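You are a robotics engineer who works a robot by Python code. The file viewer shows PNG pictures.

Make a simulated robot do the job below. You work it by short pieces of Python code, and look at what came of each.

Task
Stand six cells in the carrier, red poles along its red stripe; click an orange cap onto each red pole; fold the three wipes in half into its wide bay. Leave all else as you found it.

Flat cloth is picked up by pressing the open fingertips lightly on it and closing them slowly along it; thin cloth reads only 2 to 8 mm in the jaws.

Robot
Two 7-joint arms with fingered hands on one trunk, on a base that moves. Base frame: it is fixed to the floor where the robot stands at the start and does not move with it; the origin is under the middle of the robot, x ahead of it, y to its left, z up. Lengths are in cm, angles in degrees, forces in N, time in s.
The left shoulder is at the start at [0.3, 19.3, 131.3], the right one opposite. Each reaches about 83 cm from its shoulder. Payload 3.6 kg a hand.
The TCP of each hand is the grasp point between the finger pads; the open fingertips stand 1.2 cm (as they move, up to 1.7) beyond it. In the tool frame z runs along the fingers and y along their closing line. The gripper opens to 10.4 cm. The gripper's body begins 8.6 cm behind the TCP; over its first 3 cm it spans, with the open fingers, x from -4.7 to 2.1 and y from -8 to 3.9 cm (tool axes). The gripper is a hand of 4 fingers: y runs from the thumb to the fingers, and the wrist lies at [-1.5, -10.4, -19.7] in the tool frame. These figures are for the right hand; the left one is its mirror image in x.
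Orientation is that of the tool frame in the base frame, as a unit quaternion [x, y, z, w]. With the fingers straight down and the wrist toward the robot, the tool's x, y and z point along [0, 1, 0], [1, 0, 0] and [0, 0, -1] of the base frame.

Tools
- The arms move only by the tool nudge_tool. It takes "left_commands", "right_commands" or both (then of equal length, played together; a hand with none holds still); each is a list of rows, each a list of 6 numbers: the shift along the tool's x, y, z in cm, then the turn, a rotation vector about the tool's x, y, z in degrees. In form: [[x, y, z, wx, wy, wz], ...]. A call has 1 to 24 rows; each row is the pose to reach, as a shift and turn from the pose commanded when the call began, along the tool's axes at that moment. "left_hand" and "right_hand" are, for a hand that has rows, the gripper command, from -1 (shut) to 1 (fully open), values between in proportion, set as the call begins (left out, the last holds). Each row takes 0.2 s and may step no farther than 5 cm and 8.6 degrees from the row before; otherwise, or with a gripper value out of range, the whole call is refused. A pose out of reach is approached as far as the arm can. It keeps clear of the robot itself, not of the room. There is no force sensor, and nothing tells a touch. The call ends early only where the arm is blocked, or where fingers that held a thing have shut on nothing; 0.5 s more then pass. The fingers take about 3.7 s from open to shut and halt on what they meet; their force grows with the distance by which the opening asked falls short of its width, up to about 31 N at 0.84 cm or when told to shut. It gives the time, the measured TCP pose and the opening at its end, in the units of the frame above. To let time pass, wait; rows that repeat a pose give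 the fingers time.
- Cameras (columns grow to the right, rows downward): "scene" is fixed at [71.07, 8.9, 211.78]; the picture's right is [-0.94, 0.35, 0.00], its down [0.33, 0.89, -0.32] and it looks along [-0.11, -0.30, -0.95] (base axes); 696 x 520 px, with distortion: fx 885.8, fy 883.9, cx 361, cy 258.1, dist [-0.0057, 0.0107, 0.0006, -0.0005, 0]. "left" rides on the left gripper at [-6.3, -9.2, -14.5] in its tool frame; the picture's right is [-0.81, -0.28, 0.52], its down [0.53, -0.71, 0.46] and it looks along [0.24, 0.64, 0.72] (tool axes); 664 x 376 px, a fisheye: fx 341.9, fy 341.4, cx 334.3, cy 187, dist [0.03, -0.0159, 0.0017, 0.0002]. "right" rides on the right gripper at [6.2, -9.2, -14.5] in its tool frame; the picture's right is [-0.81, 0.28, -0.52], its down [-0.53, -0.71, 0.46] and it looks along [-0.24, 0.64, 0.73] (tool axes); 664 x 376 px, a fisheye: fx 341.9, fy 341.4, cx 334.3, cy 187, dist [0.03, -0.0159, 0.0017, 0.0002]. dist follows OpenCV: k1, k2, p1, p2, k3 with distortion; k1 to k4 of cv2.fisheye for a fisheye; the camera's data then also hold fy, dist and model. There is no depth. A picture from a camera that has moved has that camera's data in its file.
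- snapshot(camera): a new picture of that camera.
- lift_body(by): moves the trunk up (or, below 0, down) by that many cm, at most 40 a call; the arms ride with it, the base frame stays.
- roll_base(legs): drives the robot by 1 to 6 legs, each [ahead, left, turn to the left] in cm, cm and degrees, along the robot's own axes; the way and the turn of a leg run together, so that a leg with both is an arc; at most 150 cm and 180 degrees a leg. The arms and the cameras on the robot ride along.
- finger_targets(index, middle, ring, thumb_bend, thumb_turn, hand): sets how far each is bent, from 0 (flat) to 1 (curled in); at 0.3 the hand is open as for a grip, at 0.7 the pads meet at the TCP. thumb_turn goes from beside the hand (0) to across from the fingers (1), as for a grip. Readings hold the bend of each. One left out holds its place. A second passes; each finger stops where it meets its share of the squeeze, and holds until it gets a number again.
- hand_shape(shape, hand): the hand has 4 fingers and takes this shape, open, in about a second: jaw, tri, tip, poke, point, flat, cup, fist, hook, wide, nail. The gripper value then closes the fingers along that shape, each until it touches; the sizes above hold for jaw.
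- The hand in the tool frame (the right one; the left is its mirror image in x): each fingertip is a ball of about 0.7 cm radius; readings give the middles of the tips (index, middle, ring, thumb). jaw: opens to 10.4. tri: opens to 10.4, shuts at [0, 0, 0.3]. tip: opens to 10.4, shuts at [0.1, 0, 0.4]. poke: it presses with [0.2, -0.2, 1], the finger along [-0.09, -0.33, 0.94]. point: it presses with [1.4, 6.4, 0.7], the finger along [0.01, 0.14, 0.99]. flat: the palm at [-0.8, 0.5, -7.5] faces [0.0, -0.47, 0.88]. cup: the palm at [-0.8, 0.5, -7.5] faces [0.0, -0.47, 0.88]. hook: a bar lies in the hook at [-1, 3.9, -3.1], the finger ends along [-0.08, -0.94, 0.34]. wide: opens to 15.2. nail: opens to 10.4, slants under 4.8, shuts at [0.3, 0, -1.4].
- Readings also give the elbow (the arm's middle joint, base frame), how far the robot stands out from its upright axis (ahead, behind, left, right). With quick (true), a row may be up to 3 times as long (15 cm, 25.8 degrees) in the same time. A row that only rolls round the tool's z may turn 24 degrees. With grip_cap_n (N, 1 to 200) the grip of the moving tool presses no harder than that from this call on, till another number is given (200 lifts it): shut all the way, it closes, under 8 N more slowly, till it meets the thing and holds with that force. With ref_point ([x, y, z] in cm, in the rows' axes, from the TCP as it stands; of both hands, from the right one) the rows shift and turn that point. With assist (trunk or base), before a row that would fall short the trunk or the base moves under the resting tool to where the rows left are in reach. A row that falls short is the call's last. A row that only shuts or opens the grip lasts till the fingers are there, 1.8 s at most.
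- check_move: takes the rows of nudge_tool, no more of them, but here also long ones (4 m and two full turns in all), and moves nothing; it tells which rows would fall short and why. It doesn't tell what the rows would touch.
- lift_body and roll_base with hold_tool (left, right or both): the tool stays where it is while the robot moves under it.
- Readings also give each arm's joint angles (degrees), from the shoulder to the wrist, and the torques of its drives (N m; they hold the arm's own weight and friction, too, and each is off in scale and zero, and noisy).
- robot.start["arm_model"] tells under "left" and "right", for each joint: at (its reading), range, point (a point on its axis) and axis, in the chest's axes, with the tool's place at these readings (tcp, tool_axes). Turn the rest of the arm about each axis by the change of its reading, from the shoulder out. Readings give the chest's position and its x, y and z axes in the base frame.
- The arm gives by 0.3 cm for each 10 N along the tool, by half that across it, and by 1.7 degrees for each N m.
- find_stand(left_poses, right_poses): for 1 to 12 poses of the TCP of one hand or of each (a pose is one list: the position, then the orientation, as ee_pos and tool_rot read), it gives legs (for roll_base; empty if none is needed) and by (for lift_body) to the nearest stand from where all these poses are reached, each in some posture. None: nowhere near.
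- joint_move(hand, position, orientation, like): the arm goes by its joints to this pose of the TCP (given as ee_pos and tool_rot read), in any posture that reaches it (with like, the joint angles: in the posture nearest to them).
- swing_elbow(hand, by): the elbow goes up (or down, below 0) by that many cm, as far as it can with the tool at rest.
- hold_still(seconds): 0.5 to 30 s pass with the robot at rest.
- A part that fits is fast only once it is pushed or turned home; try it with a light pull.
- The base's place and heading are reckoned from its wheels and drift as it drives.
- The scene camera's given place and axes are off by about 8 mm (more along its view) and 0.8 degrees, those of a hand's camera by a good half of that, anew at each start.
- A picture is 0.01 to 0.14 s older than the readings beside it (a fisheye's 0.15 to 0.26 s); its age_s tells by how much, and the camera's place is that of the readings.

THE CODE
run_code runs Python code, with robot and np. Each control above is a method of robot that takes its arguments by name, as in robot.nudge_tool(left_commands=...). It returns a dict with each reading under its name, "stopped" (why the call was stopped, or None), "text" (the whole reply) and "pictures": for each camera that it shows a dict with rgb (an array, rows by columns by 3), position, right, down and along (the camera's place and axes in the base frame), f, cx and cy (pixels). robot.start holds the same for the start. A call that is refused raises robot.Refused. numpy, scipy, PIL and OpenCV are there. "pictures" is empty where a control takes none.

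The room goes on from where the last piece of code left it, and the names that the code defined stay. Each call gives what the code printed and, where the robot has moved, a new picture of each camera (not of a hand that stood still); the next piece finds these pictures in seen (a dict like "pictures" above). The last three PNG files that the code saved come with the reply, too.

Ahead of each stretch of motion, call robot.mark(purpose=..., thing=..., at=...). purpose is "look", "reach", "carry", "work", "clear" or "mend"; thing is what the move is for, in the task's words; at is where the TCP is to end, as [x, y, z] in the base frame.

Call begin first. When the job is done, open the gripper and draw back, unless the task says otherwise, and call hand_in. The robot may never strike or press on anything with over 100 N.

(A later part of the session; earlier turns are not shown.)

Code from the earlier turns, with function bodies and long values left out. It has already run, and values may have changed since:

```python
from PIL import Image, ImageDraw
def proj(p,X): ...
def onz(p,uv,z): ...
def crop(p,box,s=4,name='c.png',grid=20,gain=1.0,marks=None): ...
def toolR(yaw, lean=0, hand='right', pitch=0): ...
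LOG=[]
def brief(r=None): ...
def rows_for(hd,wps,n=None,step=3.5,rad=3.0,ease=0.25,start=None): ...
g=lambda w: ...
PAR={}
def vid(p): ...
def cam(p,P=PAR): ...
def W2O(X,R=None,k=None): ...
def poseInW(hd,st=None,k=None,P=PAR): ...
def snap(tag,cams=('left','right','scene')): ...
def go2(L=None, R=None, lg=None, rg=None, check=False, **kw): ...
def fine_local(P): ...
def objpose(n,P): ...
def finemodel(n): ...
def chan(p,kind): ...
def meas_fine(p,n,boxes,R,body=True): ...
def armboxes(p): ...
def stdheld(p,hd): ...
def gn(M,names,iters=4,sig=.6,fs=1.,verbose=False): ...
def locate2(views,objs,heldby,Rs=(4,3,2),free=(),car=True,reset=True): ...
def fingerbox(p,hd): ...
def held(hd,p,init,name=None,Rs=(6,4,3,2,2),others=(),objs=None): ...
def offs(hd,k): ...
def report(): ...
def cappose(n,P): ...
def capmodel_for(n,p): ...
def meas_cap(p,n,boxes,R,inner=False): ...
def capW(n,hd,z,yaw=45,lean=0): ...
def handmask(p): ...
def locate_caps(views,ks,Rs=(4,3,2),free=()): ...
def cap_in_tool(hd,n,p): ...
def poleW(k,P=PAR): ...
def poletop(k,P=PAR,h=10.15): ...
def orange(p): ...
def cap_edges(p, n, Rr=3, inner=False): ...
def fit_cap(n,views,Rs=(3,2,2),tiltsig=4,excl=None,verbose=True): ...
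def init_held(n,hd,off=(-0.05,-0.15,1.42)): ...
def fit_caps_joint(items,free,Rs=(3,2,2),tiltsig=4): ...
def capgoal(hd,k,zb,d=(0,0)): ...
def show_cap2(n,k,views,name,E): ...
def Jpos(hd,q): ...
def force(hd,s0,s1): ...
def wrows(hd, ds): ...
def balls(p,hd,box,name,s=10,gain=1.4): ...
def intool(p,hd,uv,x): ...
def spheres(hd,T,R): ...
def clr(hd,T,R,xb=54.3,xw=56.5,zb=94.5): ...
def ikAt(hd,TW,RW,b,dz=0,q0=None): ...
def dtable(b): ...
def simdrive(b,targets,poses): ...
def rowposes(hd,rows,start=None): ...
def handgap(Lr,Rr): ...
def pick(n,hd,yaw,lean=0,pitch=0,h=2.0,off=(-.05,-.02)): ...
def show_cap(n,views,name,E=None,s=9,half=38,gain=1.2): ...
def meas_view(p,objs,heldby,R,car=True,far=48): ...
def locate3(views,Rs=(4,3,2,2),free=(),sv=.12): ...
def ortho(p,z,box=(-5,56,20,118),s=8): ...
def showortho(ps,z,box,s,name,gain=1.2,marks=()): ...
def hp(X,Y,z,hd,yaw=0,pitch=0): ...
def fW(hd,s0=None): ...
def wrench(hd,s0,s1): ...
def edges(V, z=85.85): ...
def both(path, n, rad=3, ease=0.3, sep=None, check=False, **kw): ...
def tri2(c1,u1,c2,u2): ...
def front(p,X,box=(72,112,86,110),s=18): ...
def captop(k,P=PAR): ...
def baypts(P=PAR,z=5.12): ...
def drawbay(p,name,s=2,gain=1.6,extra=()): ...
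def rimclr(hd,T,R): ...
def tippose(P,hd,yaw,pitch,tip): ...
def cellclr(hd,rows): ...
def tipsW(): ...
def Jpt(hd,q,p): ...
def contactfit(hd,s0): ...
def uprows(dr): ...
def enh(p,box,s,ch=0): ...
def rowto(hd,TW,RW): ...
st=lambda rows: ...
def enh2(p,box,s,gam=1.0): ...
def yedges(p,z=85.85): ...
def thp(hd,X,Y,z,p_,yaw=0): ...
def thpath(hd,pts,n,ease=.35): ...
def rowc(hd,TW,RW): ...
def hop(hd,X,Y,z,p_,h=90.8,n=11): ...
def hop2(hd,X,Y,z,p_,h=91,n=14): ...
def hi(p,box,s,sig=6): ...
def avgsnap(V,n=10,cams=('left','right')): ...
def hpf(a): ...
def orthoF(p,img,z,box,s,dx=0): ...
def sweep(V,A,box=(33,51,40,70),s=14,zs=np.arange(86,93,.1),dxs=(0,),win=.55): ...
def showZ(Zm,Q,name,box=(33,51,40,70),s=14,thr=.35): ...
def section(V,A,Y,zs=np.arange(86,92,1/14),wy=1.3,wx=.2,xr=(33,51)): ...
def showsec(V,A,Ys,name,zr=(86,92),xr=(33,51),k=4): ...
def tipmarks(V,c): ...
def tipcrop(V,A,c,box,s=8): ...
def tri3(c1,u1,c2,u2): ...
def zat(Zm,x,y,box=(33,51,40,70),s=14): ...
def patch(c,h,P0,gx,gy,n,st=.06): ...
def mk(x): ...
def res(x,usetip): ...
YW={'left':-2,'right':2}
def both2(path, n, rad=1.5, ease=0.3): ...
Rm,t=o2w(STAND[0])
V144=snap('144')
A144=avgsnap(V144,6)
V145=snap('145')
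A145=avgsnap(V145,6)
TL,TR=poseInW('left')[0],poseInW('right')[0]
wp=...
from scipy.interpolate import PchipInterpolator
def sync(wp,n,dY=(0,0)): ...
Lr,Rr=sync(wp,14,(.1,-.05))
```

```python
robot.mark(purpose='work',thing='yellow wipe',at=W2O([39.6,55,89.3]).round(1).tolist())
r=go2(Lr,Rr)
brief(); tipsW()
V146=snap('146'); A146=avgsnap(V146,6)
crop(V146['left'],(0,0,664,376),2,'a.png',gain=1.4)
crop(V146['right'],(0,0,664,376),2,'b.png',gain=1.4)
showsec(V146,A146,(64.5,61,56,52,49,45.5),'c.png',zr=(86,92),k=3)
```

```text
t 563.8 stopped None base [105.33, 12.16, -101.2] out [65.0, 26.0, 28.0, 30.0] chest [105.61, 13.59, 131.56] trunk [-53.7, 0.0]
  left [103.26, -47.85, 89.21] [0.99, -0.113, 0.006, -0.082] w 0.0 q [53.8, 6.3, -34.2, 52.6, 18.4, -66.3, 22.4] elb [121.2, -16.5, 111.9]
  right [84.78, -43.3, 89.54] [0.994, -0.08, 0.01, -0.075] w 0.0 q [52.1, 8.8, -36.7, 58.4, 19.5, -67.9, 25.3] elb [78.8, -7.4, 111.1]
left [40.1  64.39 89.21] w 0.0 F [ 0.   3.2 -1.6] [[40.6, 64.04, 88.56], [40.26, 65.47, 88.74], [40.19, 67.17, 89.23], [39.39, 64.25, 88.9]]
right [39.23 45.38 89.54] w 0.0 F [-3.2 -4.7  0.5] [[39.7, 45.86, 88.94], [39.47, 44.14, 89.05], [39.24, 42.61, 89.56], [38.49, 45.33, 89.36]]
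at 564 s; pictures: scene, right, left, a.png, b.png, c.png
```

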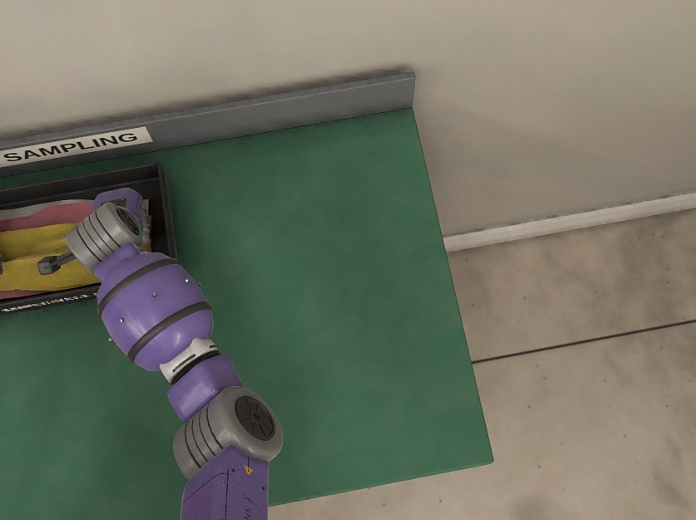

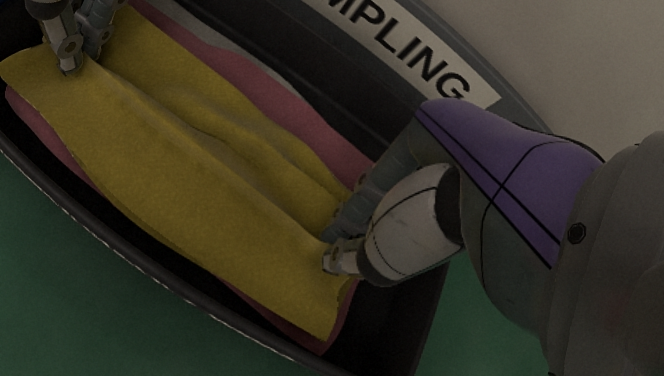

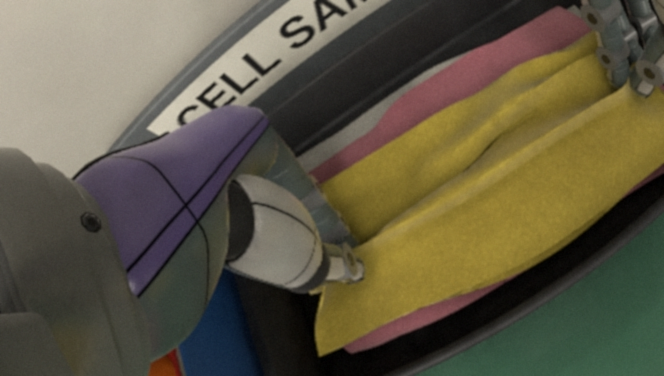

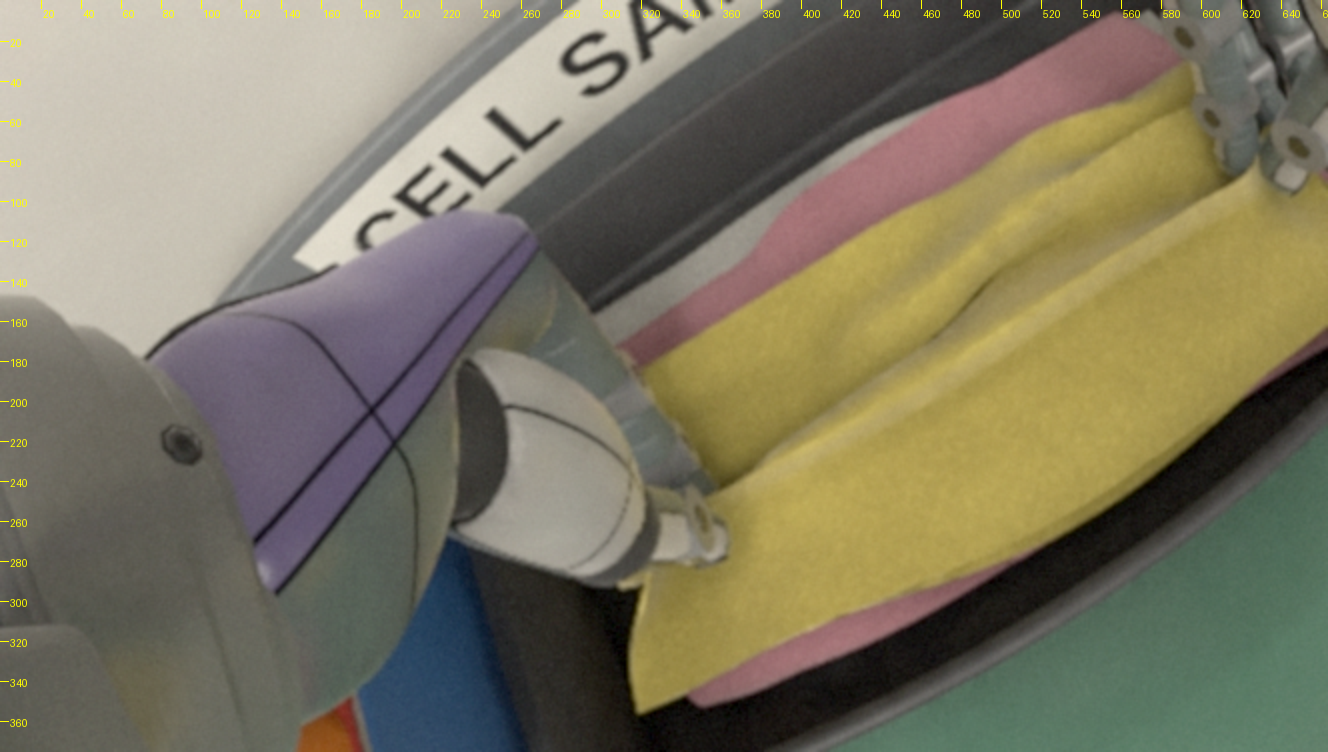

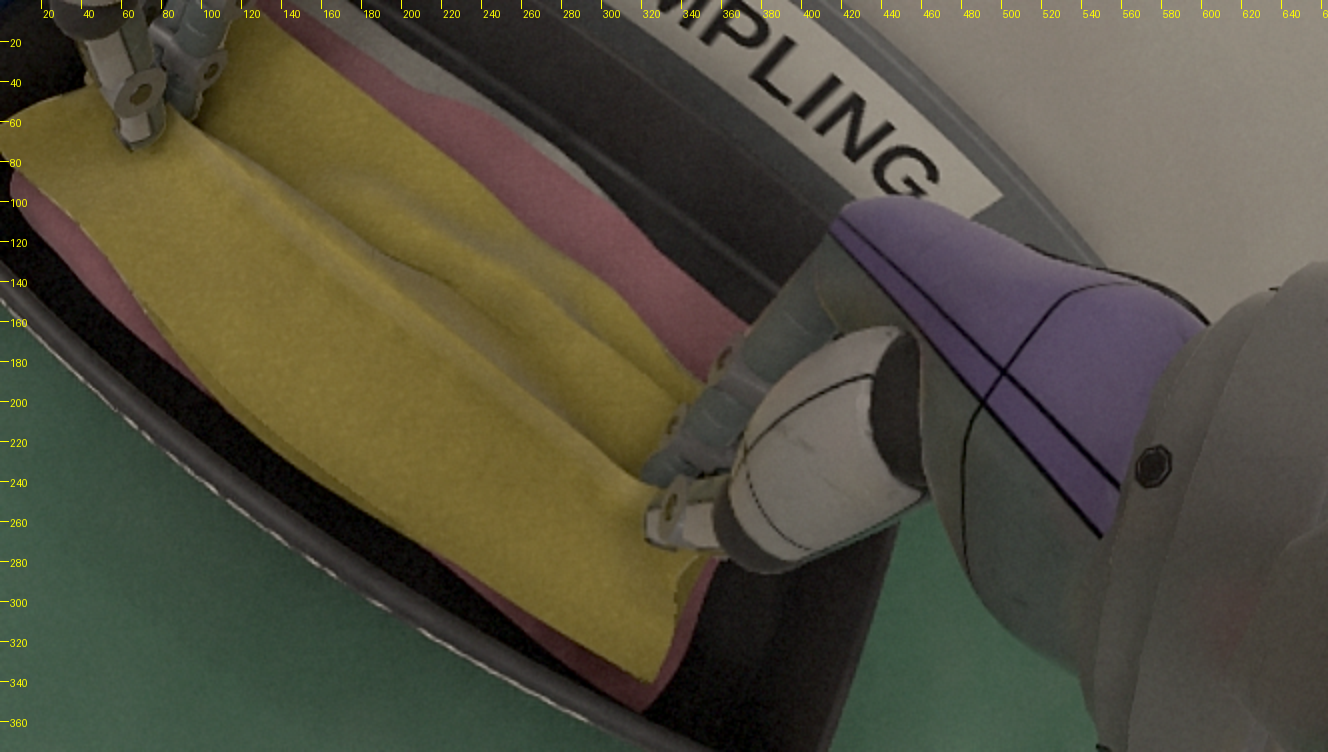

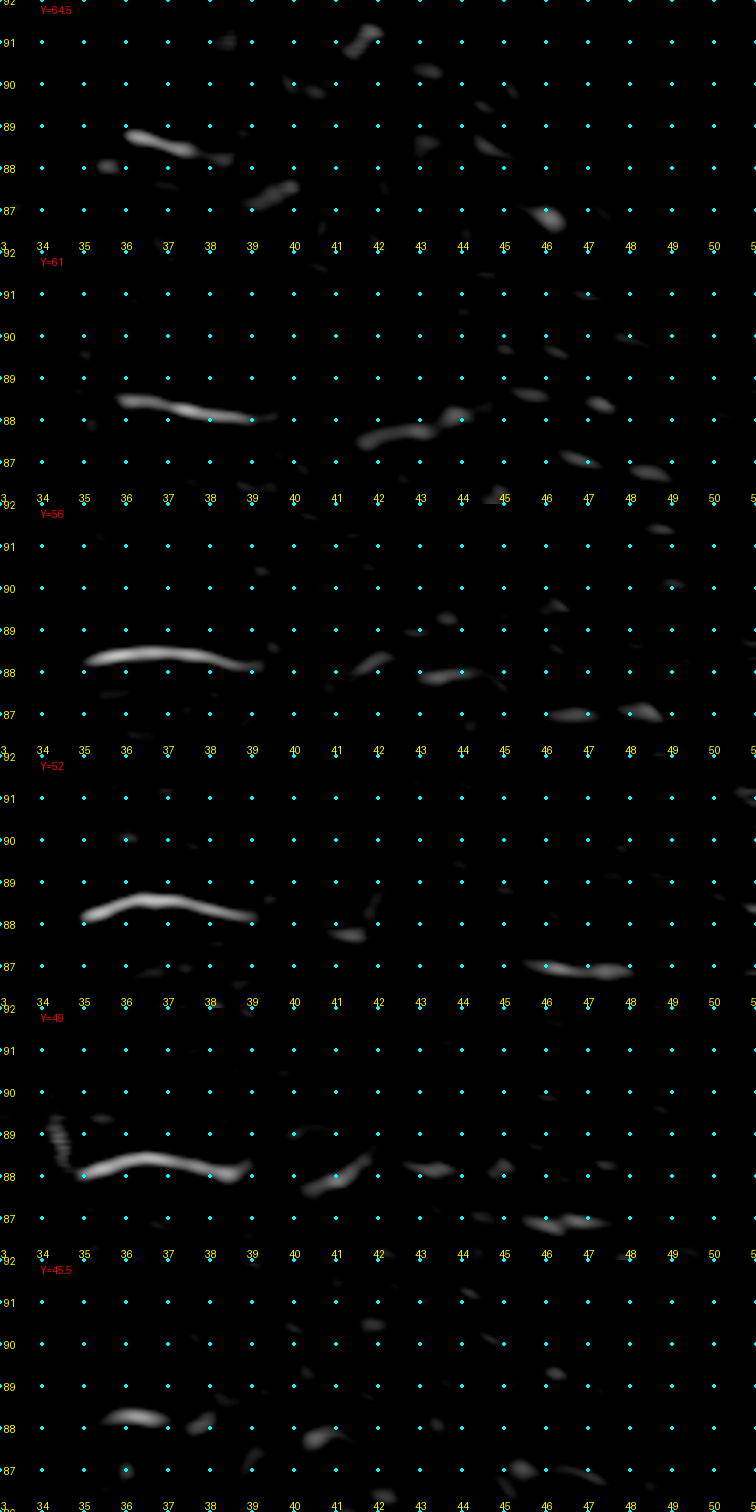

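```python
RW_={}
for hd,zt,zf in(('left',88.8,88.45),('right',89.1,88.5)):
    T0,R0=poseInW(hd); th0=T0+R0@np.array([0,-.72,.27]); fz0=(T0+R0@np.array([0,.72,.37]))[2]; rows=[]
    for k in range(1,13):
        w=np.clip(2.8*(.2*k-.15),0,6.0); h=w/2+.72; a=min(1,k/4)
        zt_=th0[2]+(zt-th0[2])*a; zf_=fz0+(zf-fz0)*a
        pt_=min(9,np.degrees(np.arcsin((zt_-zf_-.1)/(2*h)))); R=toolR(YW[hd],0,hd,pt_)
        T=np.array([th0[0],th0[1],zt_])-R@np.array([0,-h,.27]); T[1]=T0[1]; rows.append(rowto(hd,T,R))
    print(hd,T.round(2),round(pt_,1),th0.round(2),(T+R@[0,h,.37]).round(2))
    for d in((0,0,.3),(-.05,0,1.0),(-.15,0,2.1),(-.3,0,3.4),(-.5,0,4.6),(-.7,0,5.5),(-.8,0,5.9)): rows.append(rowto(hd,T+d,R))
    RW_[hd]=rows
print(go2(RW_['left'],RW_['right'],check=True),handgap(RW_['left'],RW_['right'])); print(np.round(RW_['right'],2))
```

```text
left [43.08 64.39 88.94] 1.9 [39.35 64.41 89.06] [46.78 64.26 88.45]
right [42.2  45.38 89.12] 3.9 [38.48 45.35 89.38] [45.89 45.51 88.5 ]
19 rows: every row is in reach
True [2.2 2.1 2.2 2.2 2.2 2.2 2.2 2.2 2.2 2.2 2.2 2.2 2.2 2.2 2.2 2.2 2.2 2.2 2.2]
[[-0.    0.08  0.07  0.33 -0.45  0.02]
 [-0.01  0.37  0.15  0.33 -0.45  0.02]
 [-0.02  0.66  0.22  0.33 -0.45  0.02]
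 [-0.03  0.95  0.28  0.16 -0.45  0.02]
 [-0.04  1.23  0.24 -1.15 -0.45  0.02]
 [-0.05  1.5   0.2  -2.11 -0.45  0.01]
 [-0.06  1.77  0.16 -2.86 -0.45  0.01]
 [-0.07  2.05  0.11 -3.45 -0.45  0.01]
 [-0.08  2.32  0.07 -3.93 -0.45  0.01]
 [-0.09  2.6   0.03 -4.33 -0.45  0.01]
 [-0.1   2.87 -0.01 -4.67 -0.45  0.  ]
 [-0.1   3.   -0.03 -4.81 -0.45  0.  ]
 [-0.1   2.96 -0.33 -4.81 -0.45  0.  ]
 [-0.1   2.8  -1.01 -4.81 -0.45  0.  ]
 [-0.08  2.54 -2.09 -4.81 -0.45  0.  ]
 [-0.07  2.19 -3.35 -4.81 -0.45  0.  ]
 [-0.05  1.82 -4.5  -4.81 -0.45  0.  ]
 [-0.04  1.48 -5.36 -4.81 -0.45  0.  ]
 [-0.03  1.32 -5.74 -4.81 -0.45  0.  ]]
at 564 s; pictures: scene
```

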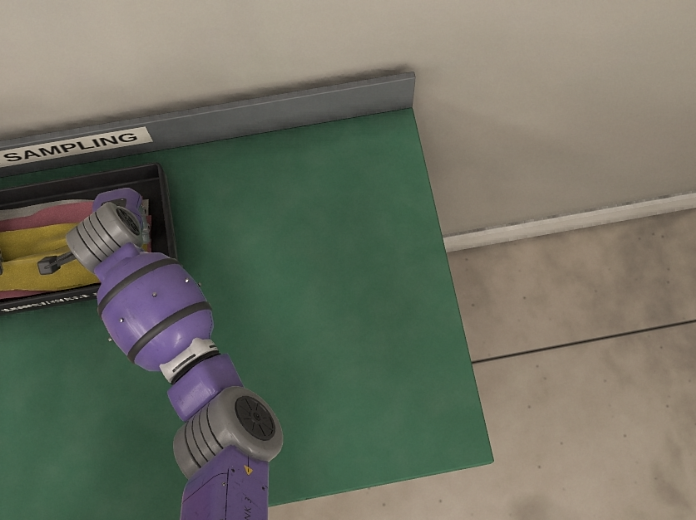

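```python
robot.mark(purpose='clear',thing='yellow wipe',at=W2O([41.8,55,95]).round(1).tolist())
r=go2(RW_['left'],RW_['right'],lg=g(6.0),rg=g(6.0))
brief(); tipsW()
V147=snap('147'); A147=avgsnap(V147,6)
crop(V147['left'],(0,0,664,376),2,'a.png',gain=1.4)
crop(V147['right'],(0,0,664,376),2,'b.png',gain=1.4)
showsec(V147,A147,(65,61,56,52,49,45.5),'c.png',zr=(86,92),k=3)
```

```text
t 568.0 stopped None base [105.33, 12.16, -101.2] out [68.0, 26.0, 30.0, 30.0] chest [105.62, 13.57, 131.56] trunk [-53.7, 0.0]
  left [102.94, -49.98, 94.79] [0.993, -0.116, 0.004, -0.017] w 5.92 q [54.0, 8.4, -33.4, 62.4, 15.7, -68.5, 24.0] elb [122.3, -16.7, 112.0]
  right [84.4, -45.45, 95.02] [0.996, -0.081, 0.0, -0.036] w 5.96 q [54.8, 9.4, -35.7, 63.6, 17.9, -71.3, 25.9] elb [78.2, -8.2, 112.4]
left [42.26 64.49 94.79] w 5.92 F [ 2.8  0.2 -1.9] [[45.95, 63.76, 94.3], [45.99, 65.43, 94.25], [46.11, 67.1, 94.71], [38.46, 64.59, 94.62]]
right [41.41 45.42 95.02] w 5.96 F [-3.4 -2.2  1. ] [[45.0, 46.25, 94.42], [45.23, 44.47, 94.34], [45.11, 42.79, 94.79], [37.6, 45.26, 95.06]]
at 568 s; pictures: scene, right, left, a.png, b.png, c.png
```

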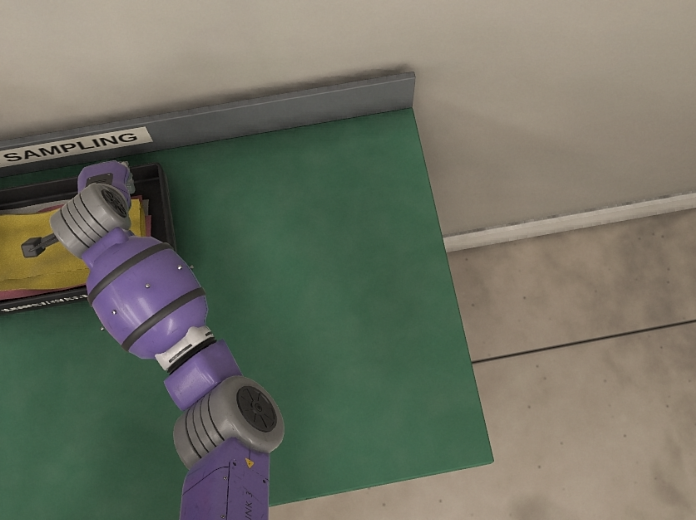

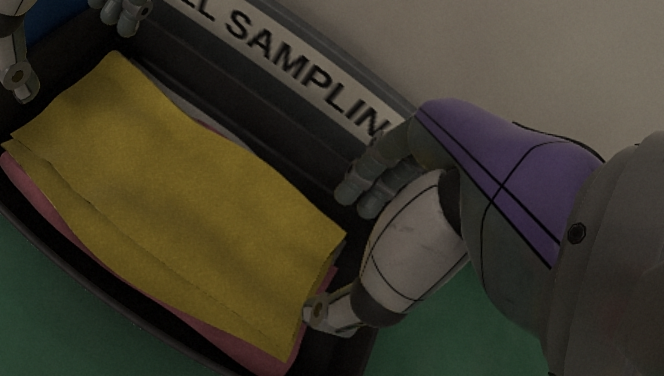

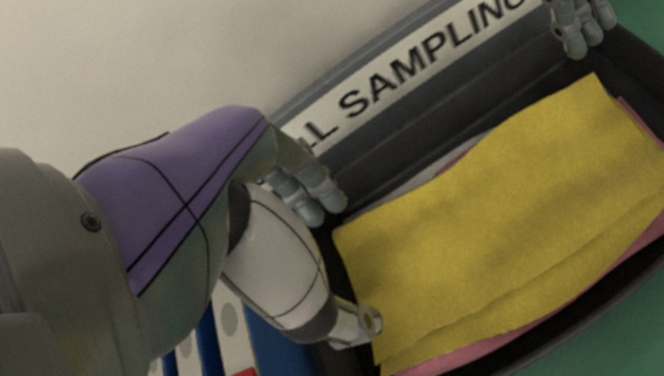

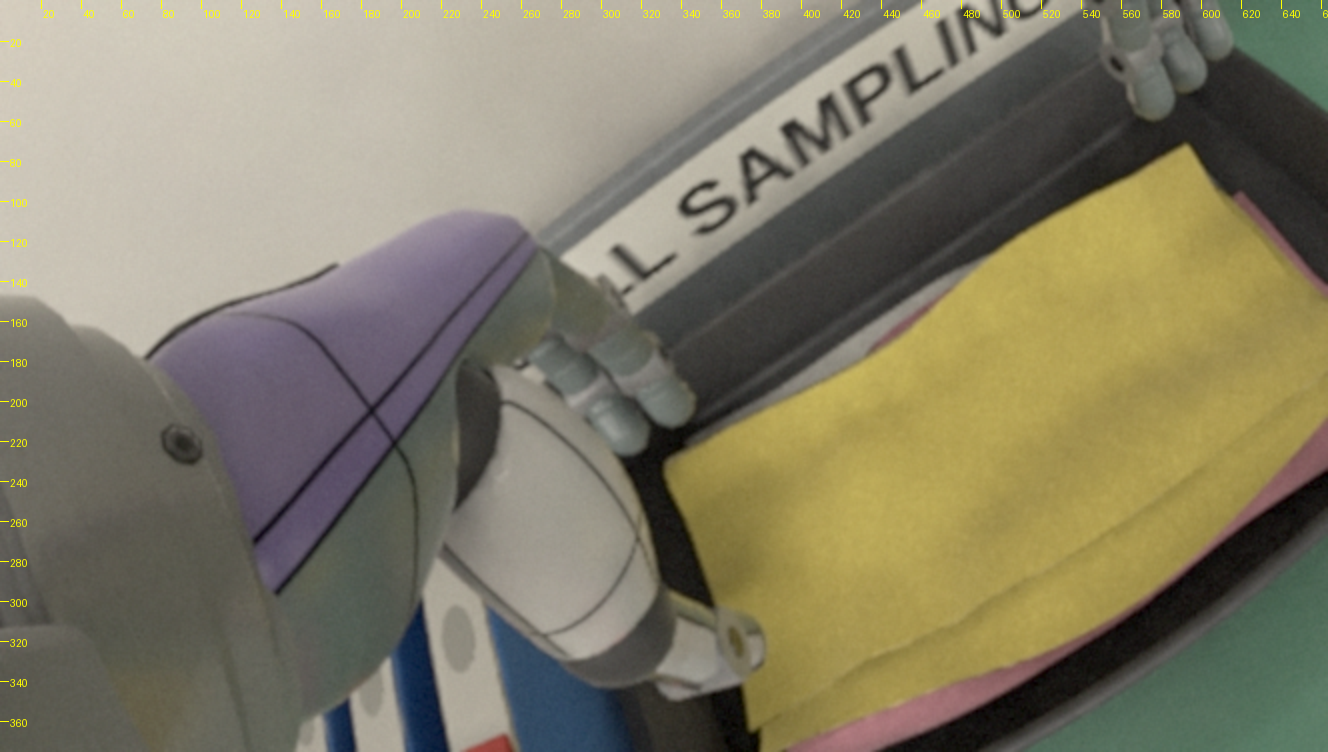

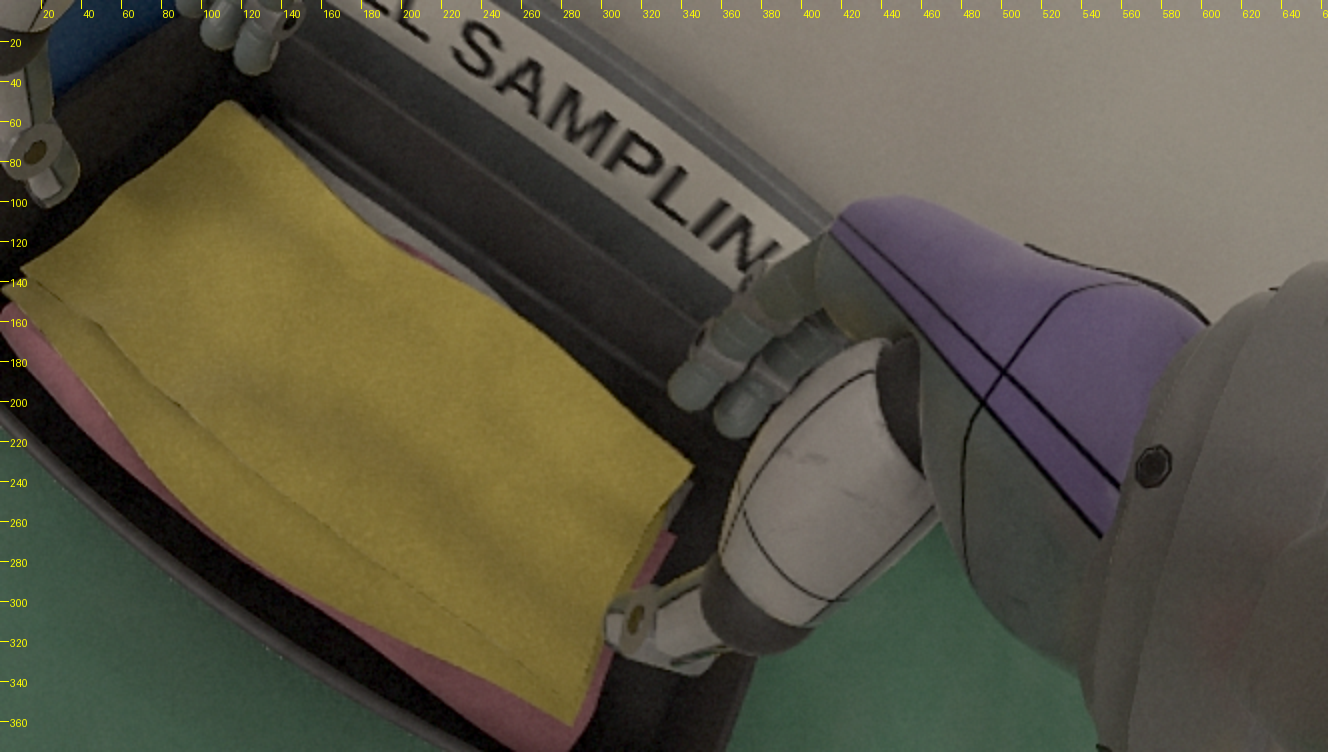

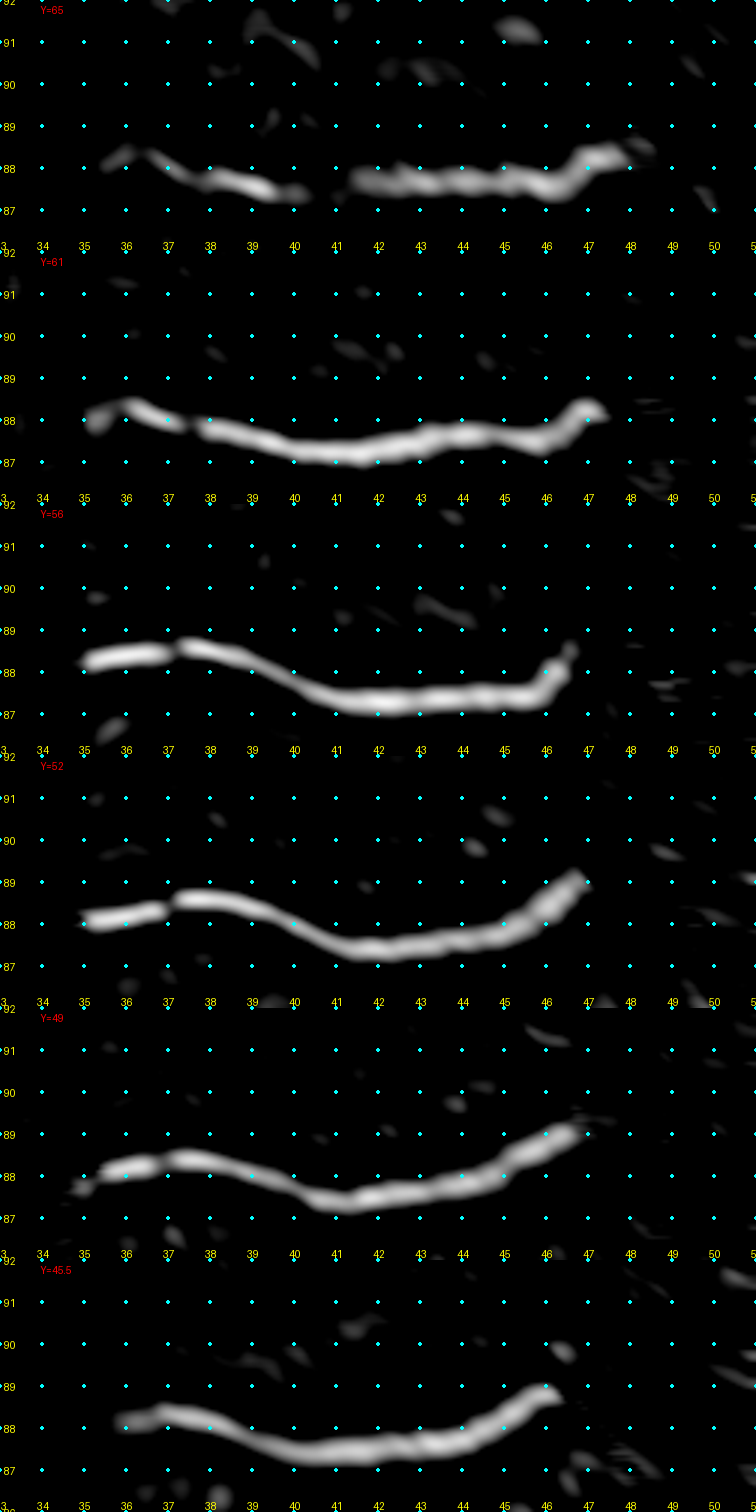

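```python
showortho([V147['left'],V147['right']],88.1,(32,52,39,71),21,'a.png',gain=1.4)
cl,cr=cam(V147['left']),cam(V147['right'])
print('top L',tri3(cl,(375,366),cr,(10,134))[0].round(1),'bot L',onz(cr,np.array((1,143.)),88.3).round(1))
print('top R',onz(cr,np.array((284,350.)),88.2).round(1),'bot R',onz(cr,np.array((286,363.)),88.0).round(1))
print('fold R',tri3(cl,(593,72),cr,(346,233))[0].round(1),'fold L',tri3(cl,(332,232),cr,(114,50))[0].round(1))
RW_={}
for hd,Y,yw in(('left',68,-4),('right',42,4)):
    T0,R0=poseInW(hd)
    RW_[hd]=rows_for(hd,[W2O(T0+[-1,0,7],toolR(YW[hd],0,hd,-3)),W2O([30,T0[1],107],toolR(YW[hd],0,hd,-14)),W2O([20,Y,108],toolR(yw,0,hd,-25))],14,rad=5,ease=.3)
print(go2(RW_['left'],RW_['right'],check=True),handgap(RW_['left'],RW_['right']))
print([float(rimclr('left',Rm@p+t,Rm@R)[2]) for p,R in rowposes('left',RW_['left'])])
```

```text
top L [37.5 67.9 87.7] bot L [36.5 67.5 88.3]
top R [36.2 43.5 88.2] bot R [35.5 43.  88. ]
fold R [46.3 42.8 88.7] fold L [48.2 66.9 88.4]
14 rows: left hand would fall short: row 14 (row 14: joint 4 at its end (1 is at the shoulder); short by 0.8 cm and 1.0 degrees; the last pose is in reach with the trunk moved by -35.0 cm; with assist the robot looks for a place from which the rows are in reach)
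right hand would fall short: row 14 (row 14: joint 4 at its end (1 is at the shoulder); short by 0.8 cm and 1.0 degrees; no clear posture reaches the last pose from here; it does with the base -7.1 cm ahead and 7.1 to the left; it does with the tool turned by [15.0, -2.0, 0.0] degrees about the base axes; with assist the robot looks for a place from which the rows are in reach)
False [ 2.2  2.2  2.3  2.4  2.4  2.5  2.5  3.   4.1  5.9  7.9  9.3 10.2 10.6]
[2.97, 3.47, 4.68, 5.43, 6.51, 7.58, 8.51, 9.08, 9.3, 9.19, 8.92, 8.76, 8.69, 8.66]
at 568 s; pictures: scene, a.png
```

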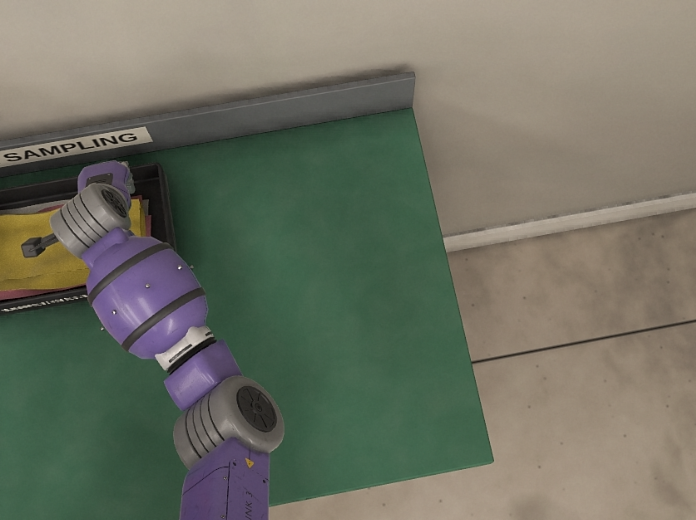

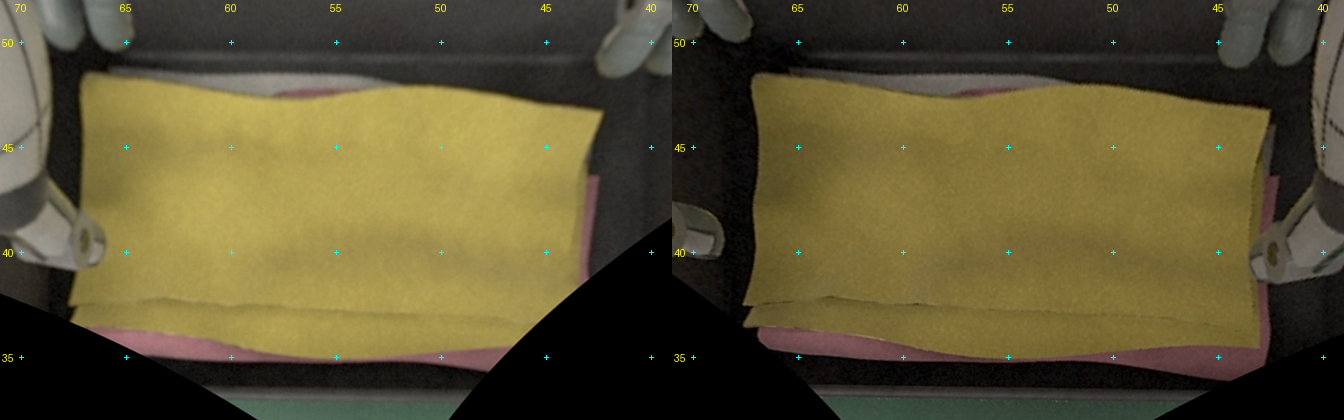

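```python
def simcam(hd,T,R):
    T0,R0=poseInW(hd); c=dict(cam(V147[hd])); D=R@R0.T
    c['position']=T+D@(c['position']-T0)
    for k in('right','down','along'): c[k]=D@c[k]
    return c
pts=np.array([[x,y,z] for x,z in((36,97.5),(48,97.5)) for y in(72,85,98)])
for X,Y,z,yw,pt_ in((25,78,108,15,-25),(25,80,106,25,-25),(26,76,108,30,-20),(24,82,106,20,-30)):
    T,R=hp(X,Y,z,'left',yw,pt_); print((X,Y,z,yw,pt_),proj(simcam('left',T,R),pts).round().astype(int).tolist())
RW_={}
for hd,E,yw in(('left',(25,80,107),25),('right',(26,41,106),4)):
    T0,R0=poseInW(hd)
    RW_[hd]=rows_for(hd,[W2O(T0+[-1,0,7.5],toolR(YW[hd],0,hd,-3)),W2O([33,T0[1]+(E[1]-T0[1])*.3,107],toolR(yw*.35,0,hd,-14)),W2O(E,toolR(yw,0,hd,-25))],14,rad=5,ease=.3)
print(go2(RW_['left'],RW_['right'],check=True),handgap(RW_['left'],RW_['right']))
print([float(rimclr('left',Rm@p+t,Rm@R)[2]) for p,R in rowposes('left',RW_['left'])])
print([float(clr('left',Rm@p+t,Rm@R)[2]) for p,R in rowposes('left',RW_['left'])])
```

```text
(25, 78, 108, 15, -25) [[487, 216], [364, 263], [275, 293], [469, 150], [376, 194], [300, 228]]
(25, 80, 106, 25, -25) [[525, 193], [389, 232], [295, 255], [512, 120], [409, 160], [329, 190]]
(26, 76, 108, 30, -20) [[490, 222], [365, 241], [284, 251], [493, 134], [393, 163], [319, 185]]
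(24, 82, 106, 20, -30) [[540, 186], [406, 237], [307, 269], [518, 127], [419, 172], [338, 208]]
14 rows: every row is in reach
True [ 2.2  2.2  2.3  2.8  3.3  4.1  5.2  6.7  8.6 11.1 13.6 15.5 16.8 17.4]
[2.97, 3.51, 4.81, 5.27, 6.02, 6.77, 7.15, 7.33, 7.5, 7.43, 7.34, 7.28, 7.24, 7.22]
[8.21, 8.42, 8.81, 9.75, 11.46, 13.84, 16.44, 18.88, 21.14, 23.27, 25.19, 26.61, 27.53, 27.9]
at 568 s; pictures: scene
```

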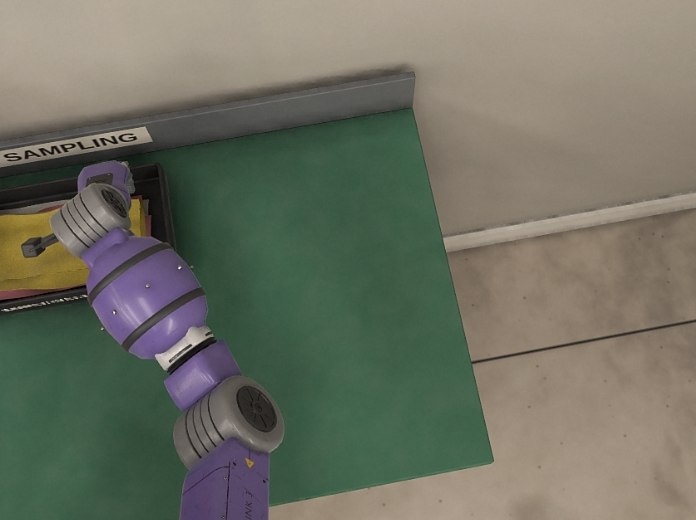

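```python
print([k for k in PAR if not k.startswith('v')][:80])
cand=[]
for i,p in enumerate(LOG):
    if p['cam']=='scene' or 'id' not in p: continue
    c=cam(p); P_=np.array([[20,75,86],[20,100,86],[45,75,86],[45,105,86.]]); uv=proj(c,P_); fr=((P_-c['position'])@c['along'])>0
    n=int((fr&(uv[:,0]>0)&(uv[:,0]<664)&(uv[:,1]>0)&(uv[:,1]<376)).sum())
    if n==4: cand.append((i,p['tag'],p['cam'],c['position'].round().tolist()))
print(len(cand),cand[:6],cand[-8:])
sel=[cand[0][0],cand[1][0],cand[len(cand)//2][0],cand[-1][0]]
ims=[(255*(LOG[i]['rgb']/255.)**(1/1.4)).astype(np.uint8) for i in sel]
Image.fromarray(np.vstack([np.hstack(ims[:2]),np.hstack(ims[2:])])).save('a.png')
```

```text
['m_left', 'm_right', 'm_scene', 's0', 's1', 'cA', 'cB', 'cC', 'cD', 'cE', 'cF', 'k1', 'k2', 'k3', 'k4', 'k5', 'k6', 'zt', 'cell', 'pole', 'caph', 'y1', 'y2', 'y4', 'celld', 'h_left', 'h_right', 's2', 'y3', 'yp1', 'yp2', 'yw1', 'car', 'card', 's3', 's4', 's5', 's6', 's7', 's8', 's9', 'fine', 'fl', 'tA', 'tB', 'tC', 'tD', 'tE', 'tF', 'pF', 'pF1', 'pF2', 'pE', 'pE1', 'pE2', 'pC', 'pC1', 'pC2', 'pD', 'pD1', 'pD2', 'pB', 'pB1', 'pB2', 'pA', 'capd', 's10', 's11', 'h1', 'h2', 't1', 't2', 'c1', 'c4', 's12', 't3', 't4', 't5', 't6', 'u3']
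69 [(7, 'end0', 'right', [35.0, 1.0, 122.0]), (18, 'carry1', 'left', [-21.0, 18.0, 124.0]), (25, 'front1', 'right', [33.0, 62.0, 123.0]), (27, 'over1', 'right', [34.0, 62.0, 114.0]), (31, 'out1', 'right', [30.0, 66.0, 115.0]), (43, 'slots2', 'right', [34.0, 66.0, 121.0])] [(299, 'v123', 'left', [5.0, 45.0, 102.0]), (302, 'v124', 'left', [3.0, 45.0, 102.0]), (311, 'v127', 'left', [6.0, 45.0, 103.0]), (314, 'v128', 'left', [5.0, 45.0, 102.0]), (317, 'v129', 'left', [5.0, 45.0, 102.0]), (320, 'v130', 'left', [6.0, 45.0, 102.0]), (323, 'v131', 'left', [6.0, 45.0, 102.0]), (326, 'v132', 'left', [6.0, 45.0, 108.0])]
at 568 s; pictures: a.png
```

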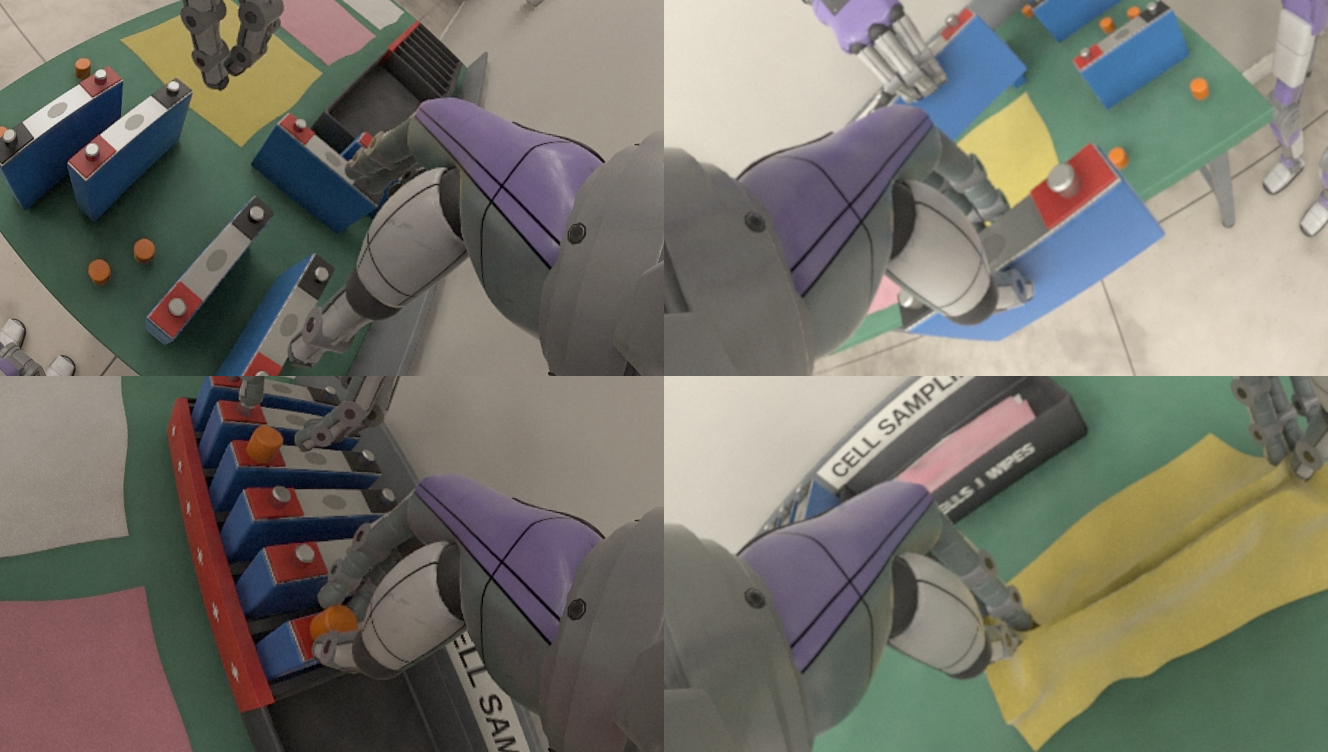

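```python
for X,Y,z,yw,pt_ in((24,86,108,30,-28),(23,88,108,30,-30),(22,86,108,40,-30)):
    T,R=hp(X,Y,z,'left',yw,pt_); print((X,Y,z,yw,pt_),proj(simcam('left',T,R),pts).round().astype(int).tolist())
RW_={}
for hd,E,yw,pe in(('left',(23,87,108),35,-30),('right',(26,40,106),4,-25)):
    T0,R0=poseInW(hd)
    RW_[hd]=rows_for(hd,[W2O(T0+[-1,0,8],toolR(YW[hd],0,hd,-3)),W2O([33,T0[1]+(E[1]-T0[1])*.25,107.5],toolR(yw*.3,0,hd,-14)),W2O(E,toolR(yw,0,hd,pe))],16,rad=5,ease=.3)
print(go2(RW_['left'],RW_['right'],check=True),handgap(RW_['left'],RW_['right']))
print([float(rimclr('left',Rm@p+t,Rm@R)[2]) for p,R in rowposes('left',RW_['left'])])
```

```text
(24, 86, 108, 30, -28) [[617, 193], [471, 229], [362, 251], [592, 118], [484, 154], [394, 184]]
(23, 88, 108, 30, -30) [[641, 181], [496, 221], [382, 247], [610, 112], [504, 150], [412, 182]]
(22, 86, 108, 40, -30) [[648, 193], [501, 216], [395, 228], [634, 113], [523, 142], [434, 164]]
16 rows: every row is in reach
True [ 2.1  2.2  2.3  2.7  3.4  4.3  5.6  7.1  8.8 11.1 13.8 16.8 19.4 21.3 22.6 23.2]
[2.97, 3.48, 4.73, 5.27, 6.08, 6.88, 7.35, 7.73, 8.08, 8.1, 8.08, 8.07, 8.05, 8.05, 8.04, 8.04]
at 568 s; pictures: scene
```

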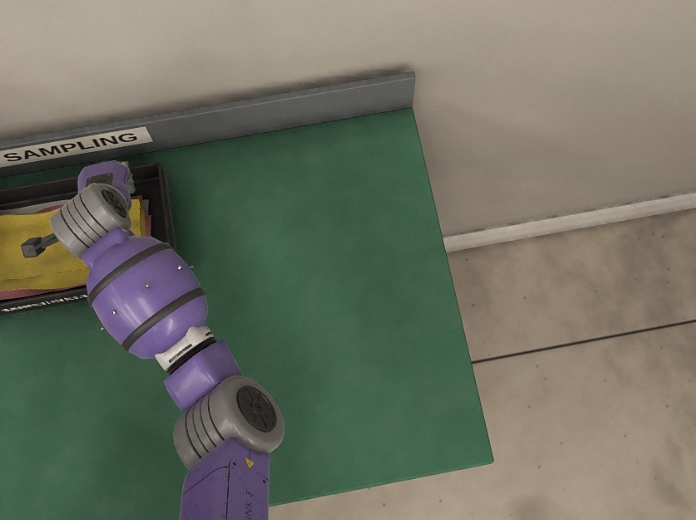

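```python
robot.mark(purpose='clear',thing='carrier',at=W2O([23,87,108]).round(1).tolist())
r=go2(RW_['left'],RW_['right'],lg=1,rg=1)
brief(); tipsW()
V148=snap('148'); A148=avgsnap(V148,5)
for c,nm in(('left','a.png'),('right','b.png')):
    p=dict(V148[c]); p['rgb']=np.clip(A148[c],0,255).astype(np.uint8); crop(p,(0,0,664,376),2,nm,gain=1.4)
crop(V148['scene'],(0,140,240,340),4,'c.png',gain=1.2)
```

```text
t 571.7 stopped None base [105.33, 12.16, -101.2] out [51.0, 26.0, 47.0, 44.0] chest [105.61, 13.58, 131.57] trunk [-53.7, 0.0]
  left [128.62, -35.4, 107.99] [0.944, 0.201, 0.051, 0.256] w 10.4 q [11.8, 41.2, -15.6, 136.1, -16.7, -91.9, 60.1] elb [142.8, -0.8, 107.7]
  right [81.98, -29.24, 105.95] [0.974, -0.062, -0.015, 0.217] w 10.28 q [21.9, 37.3, -28.9, 132.7, 3.1, -73.4, 43.2] elb [67.1, 9.7, 107.2]
left [ 22.97  86.85 107.99] w 10.4 F [-27.7  15.3  -3.5] [[27.51, 89.39, 110.63], [26.69, 90.86, 110.58], [25.5, 92.13, 110.98], [18.93, 84.0, 104.84]]
right [ 25.98  39.9  105.95] w 10.28 F [-18.  -14.2  -2.2] [[31.19, 40.92, 108.14], [31.61, 39.23, 108.13], [31.66, 37.61, 108.51], [20.71, 39.5, 103.23]]
at 572 s; pictures: scene, right, left, a.png, b.png, c.png
```

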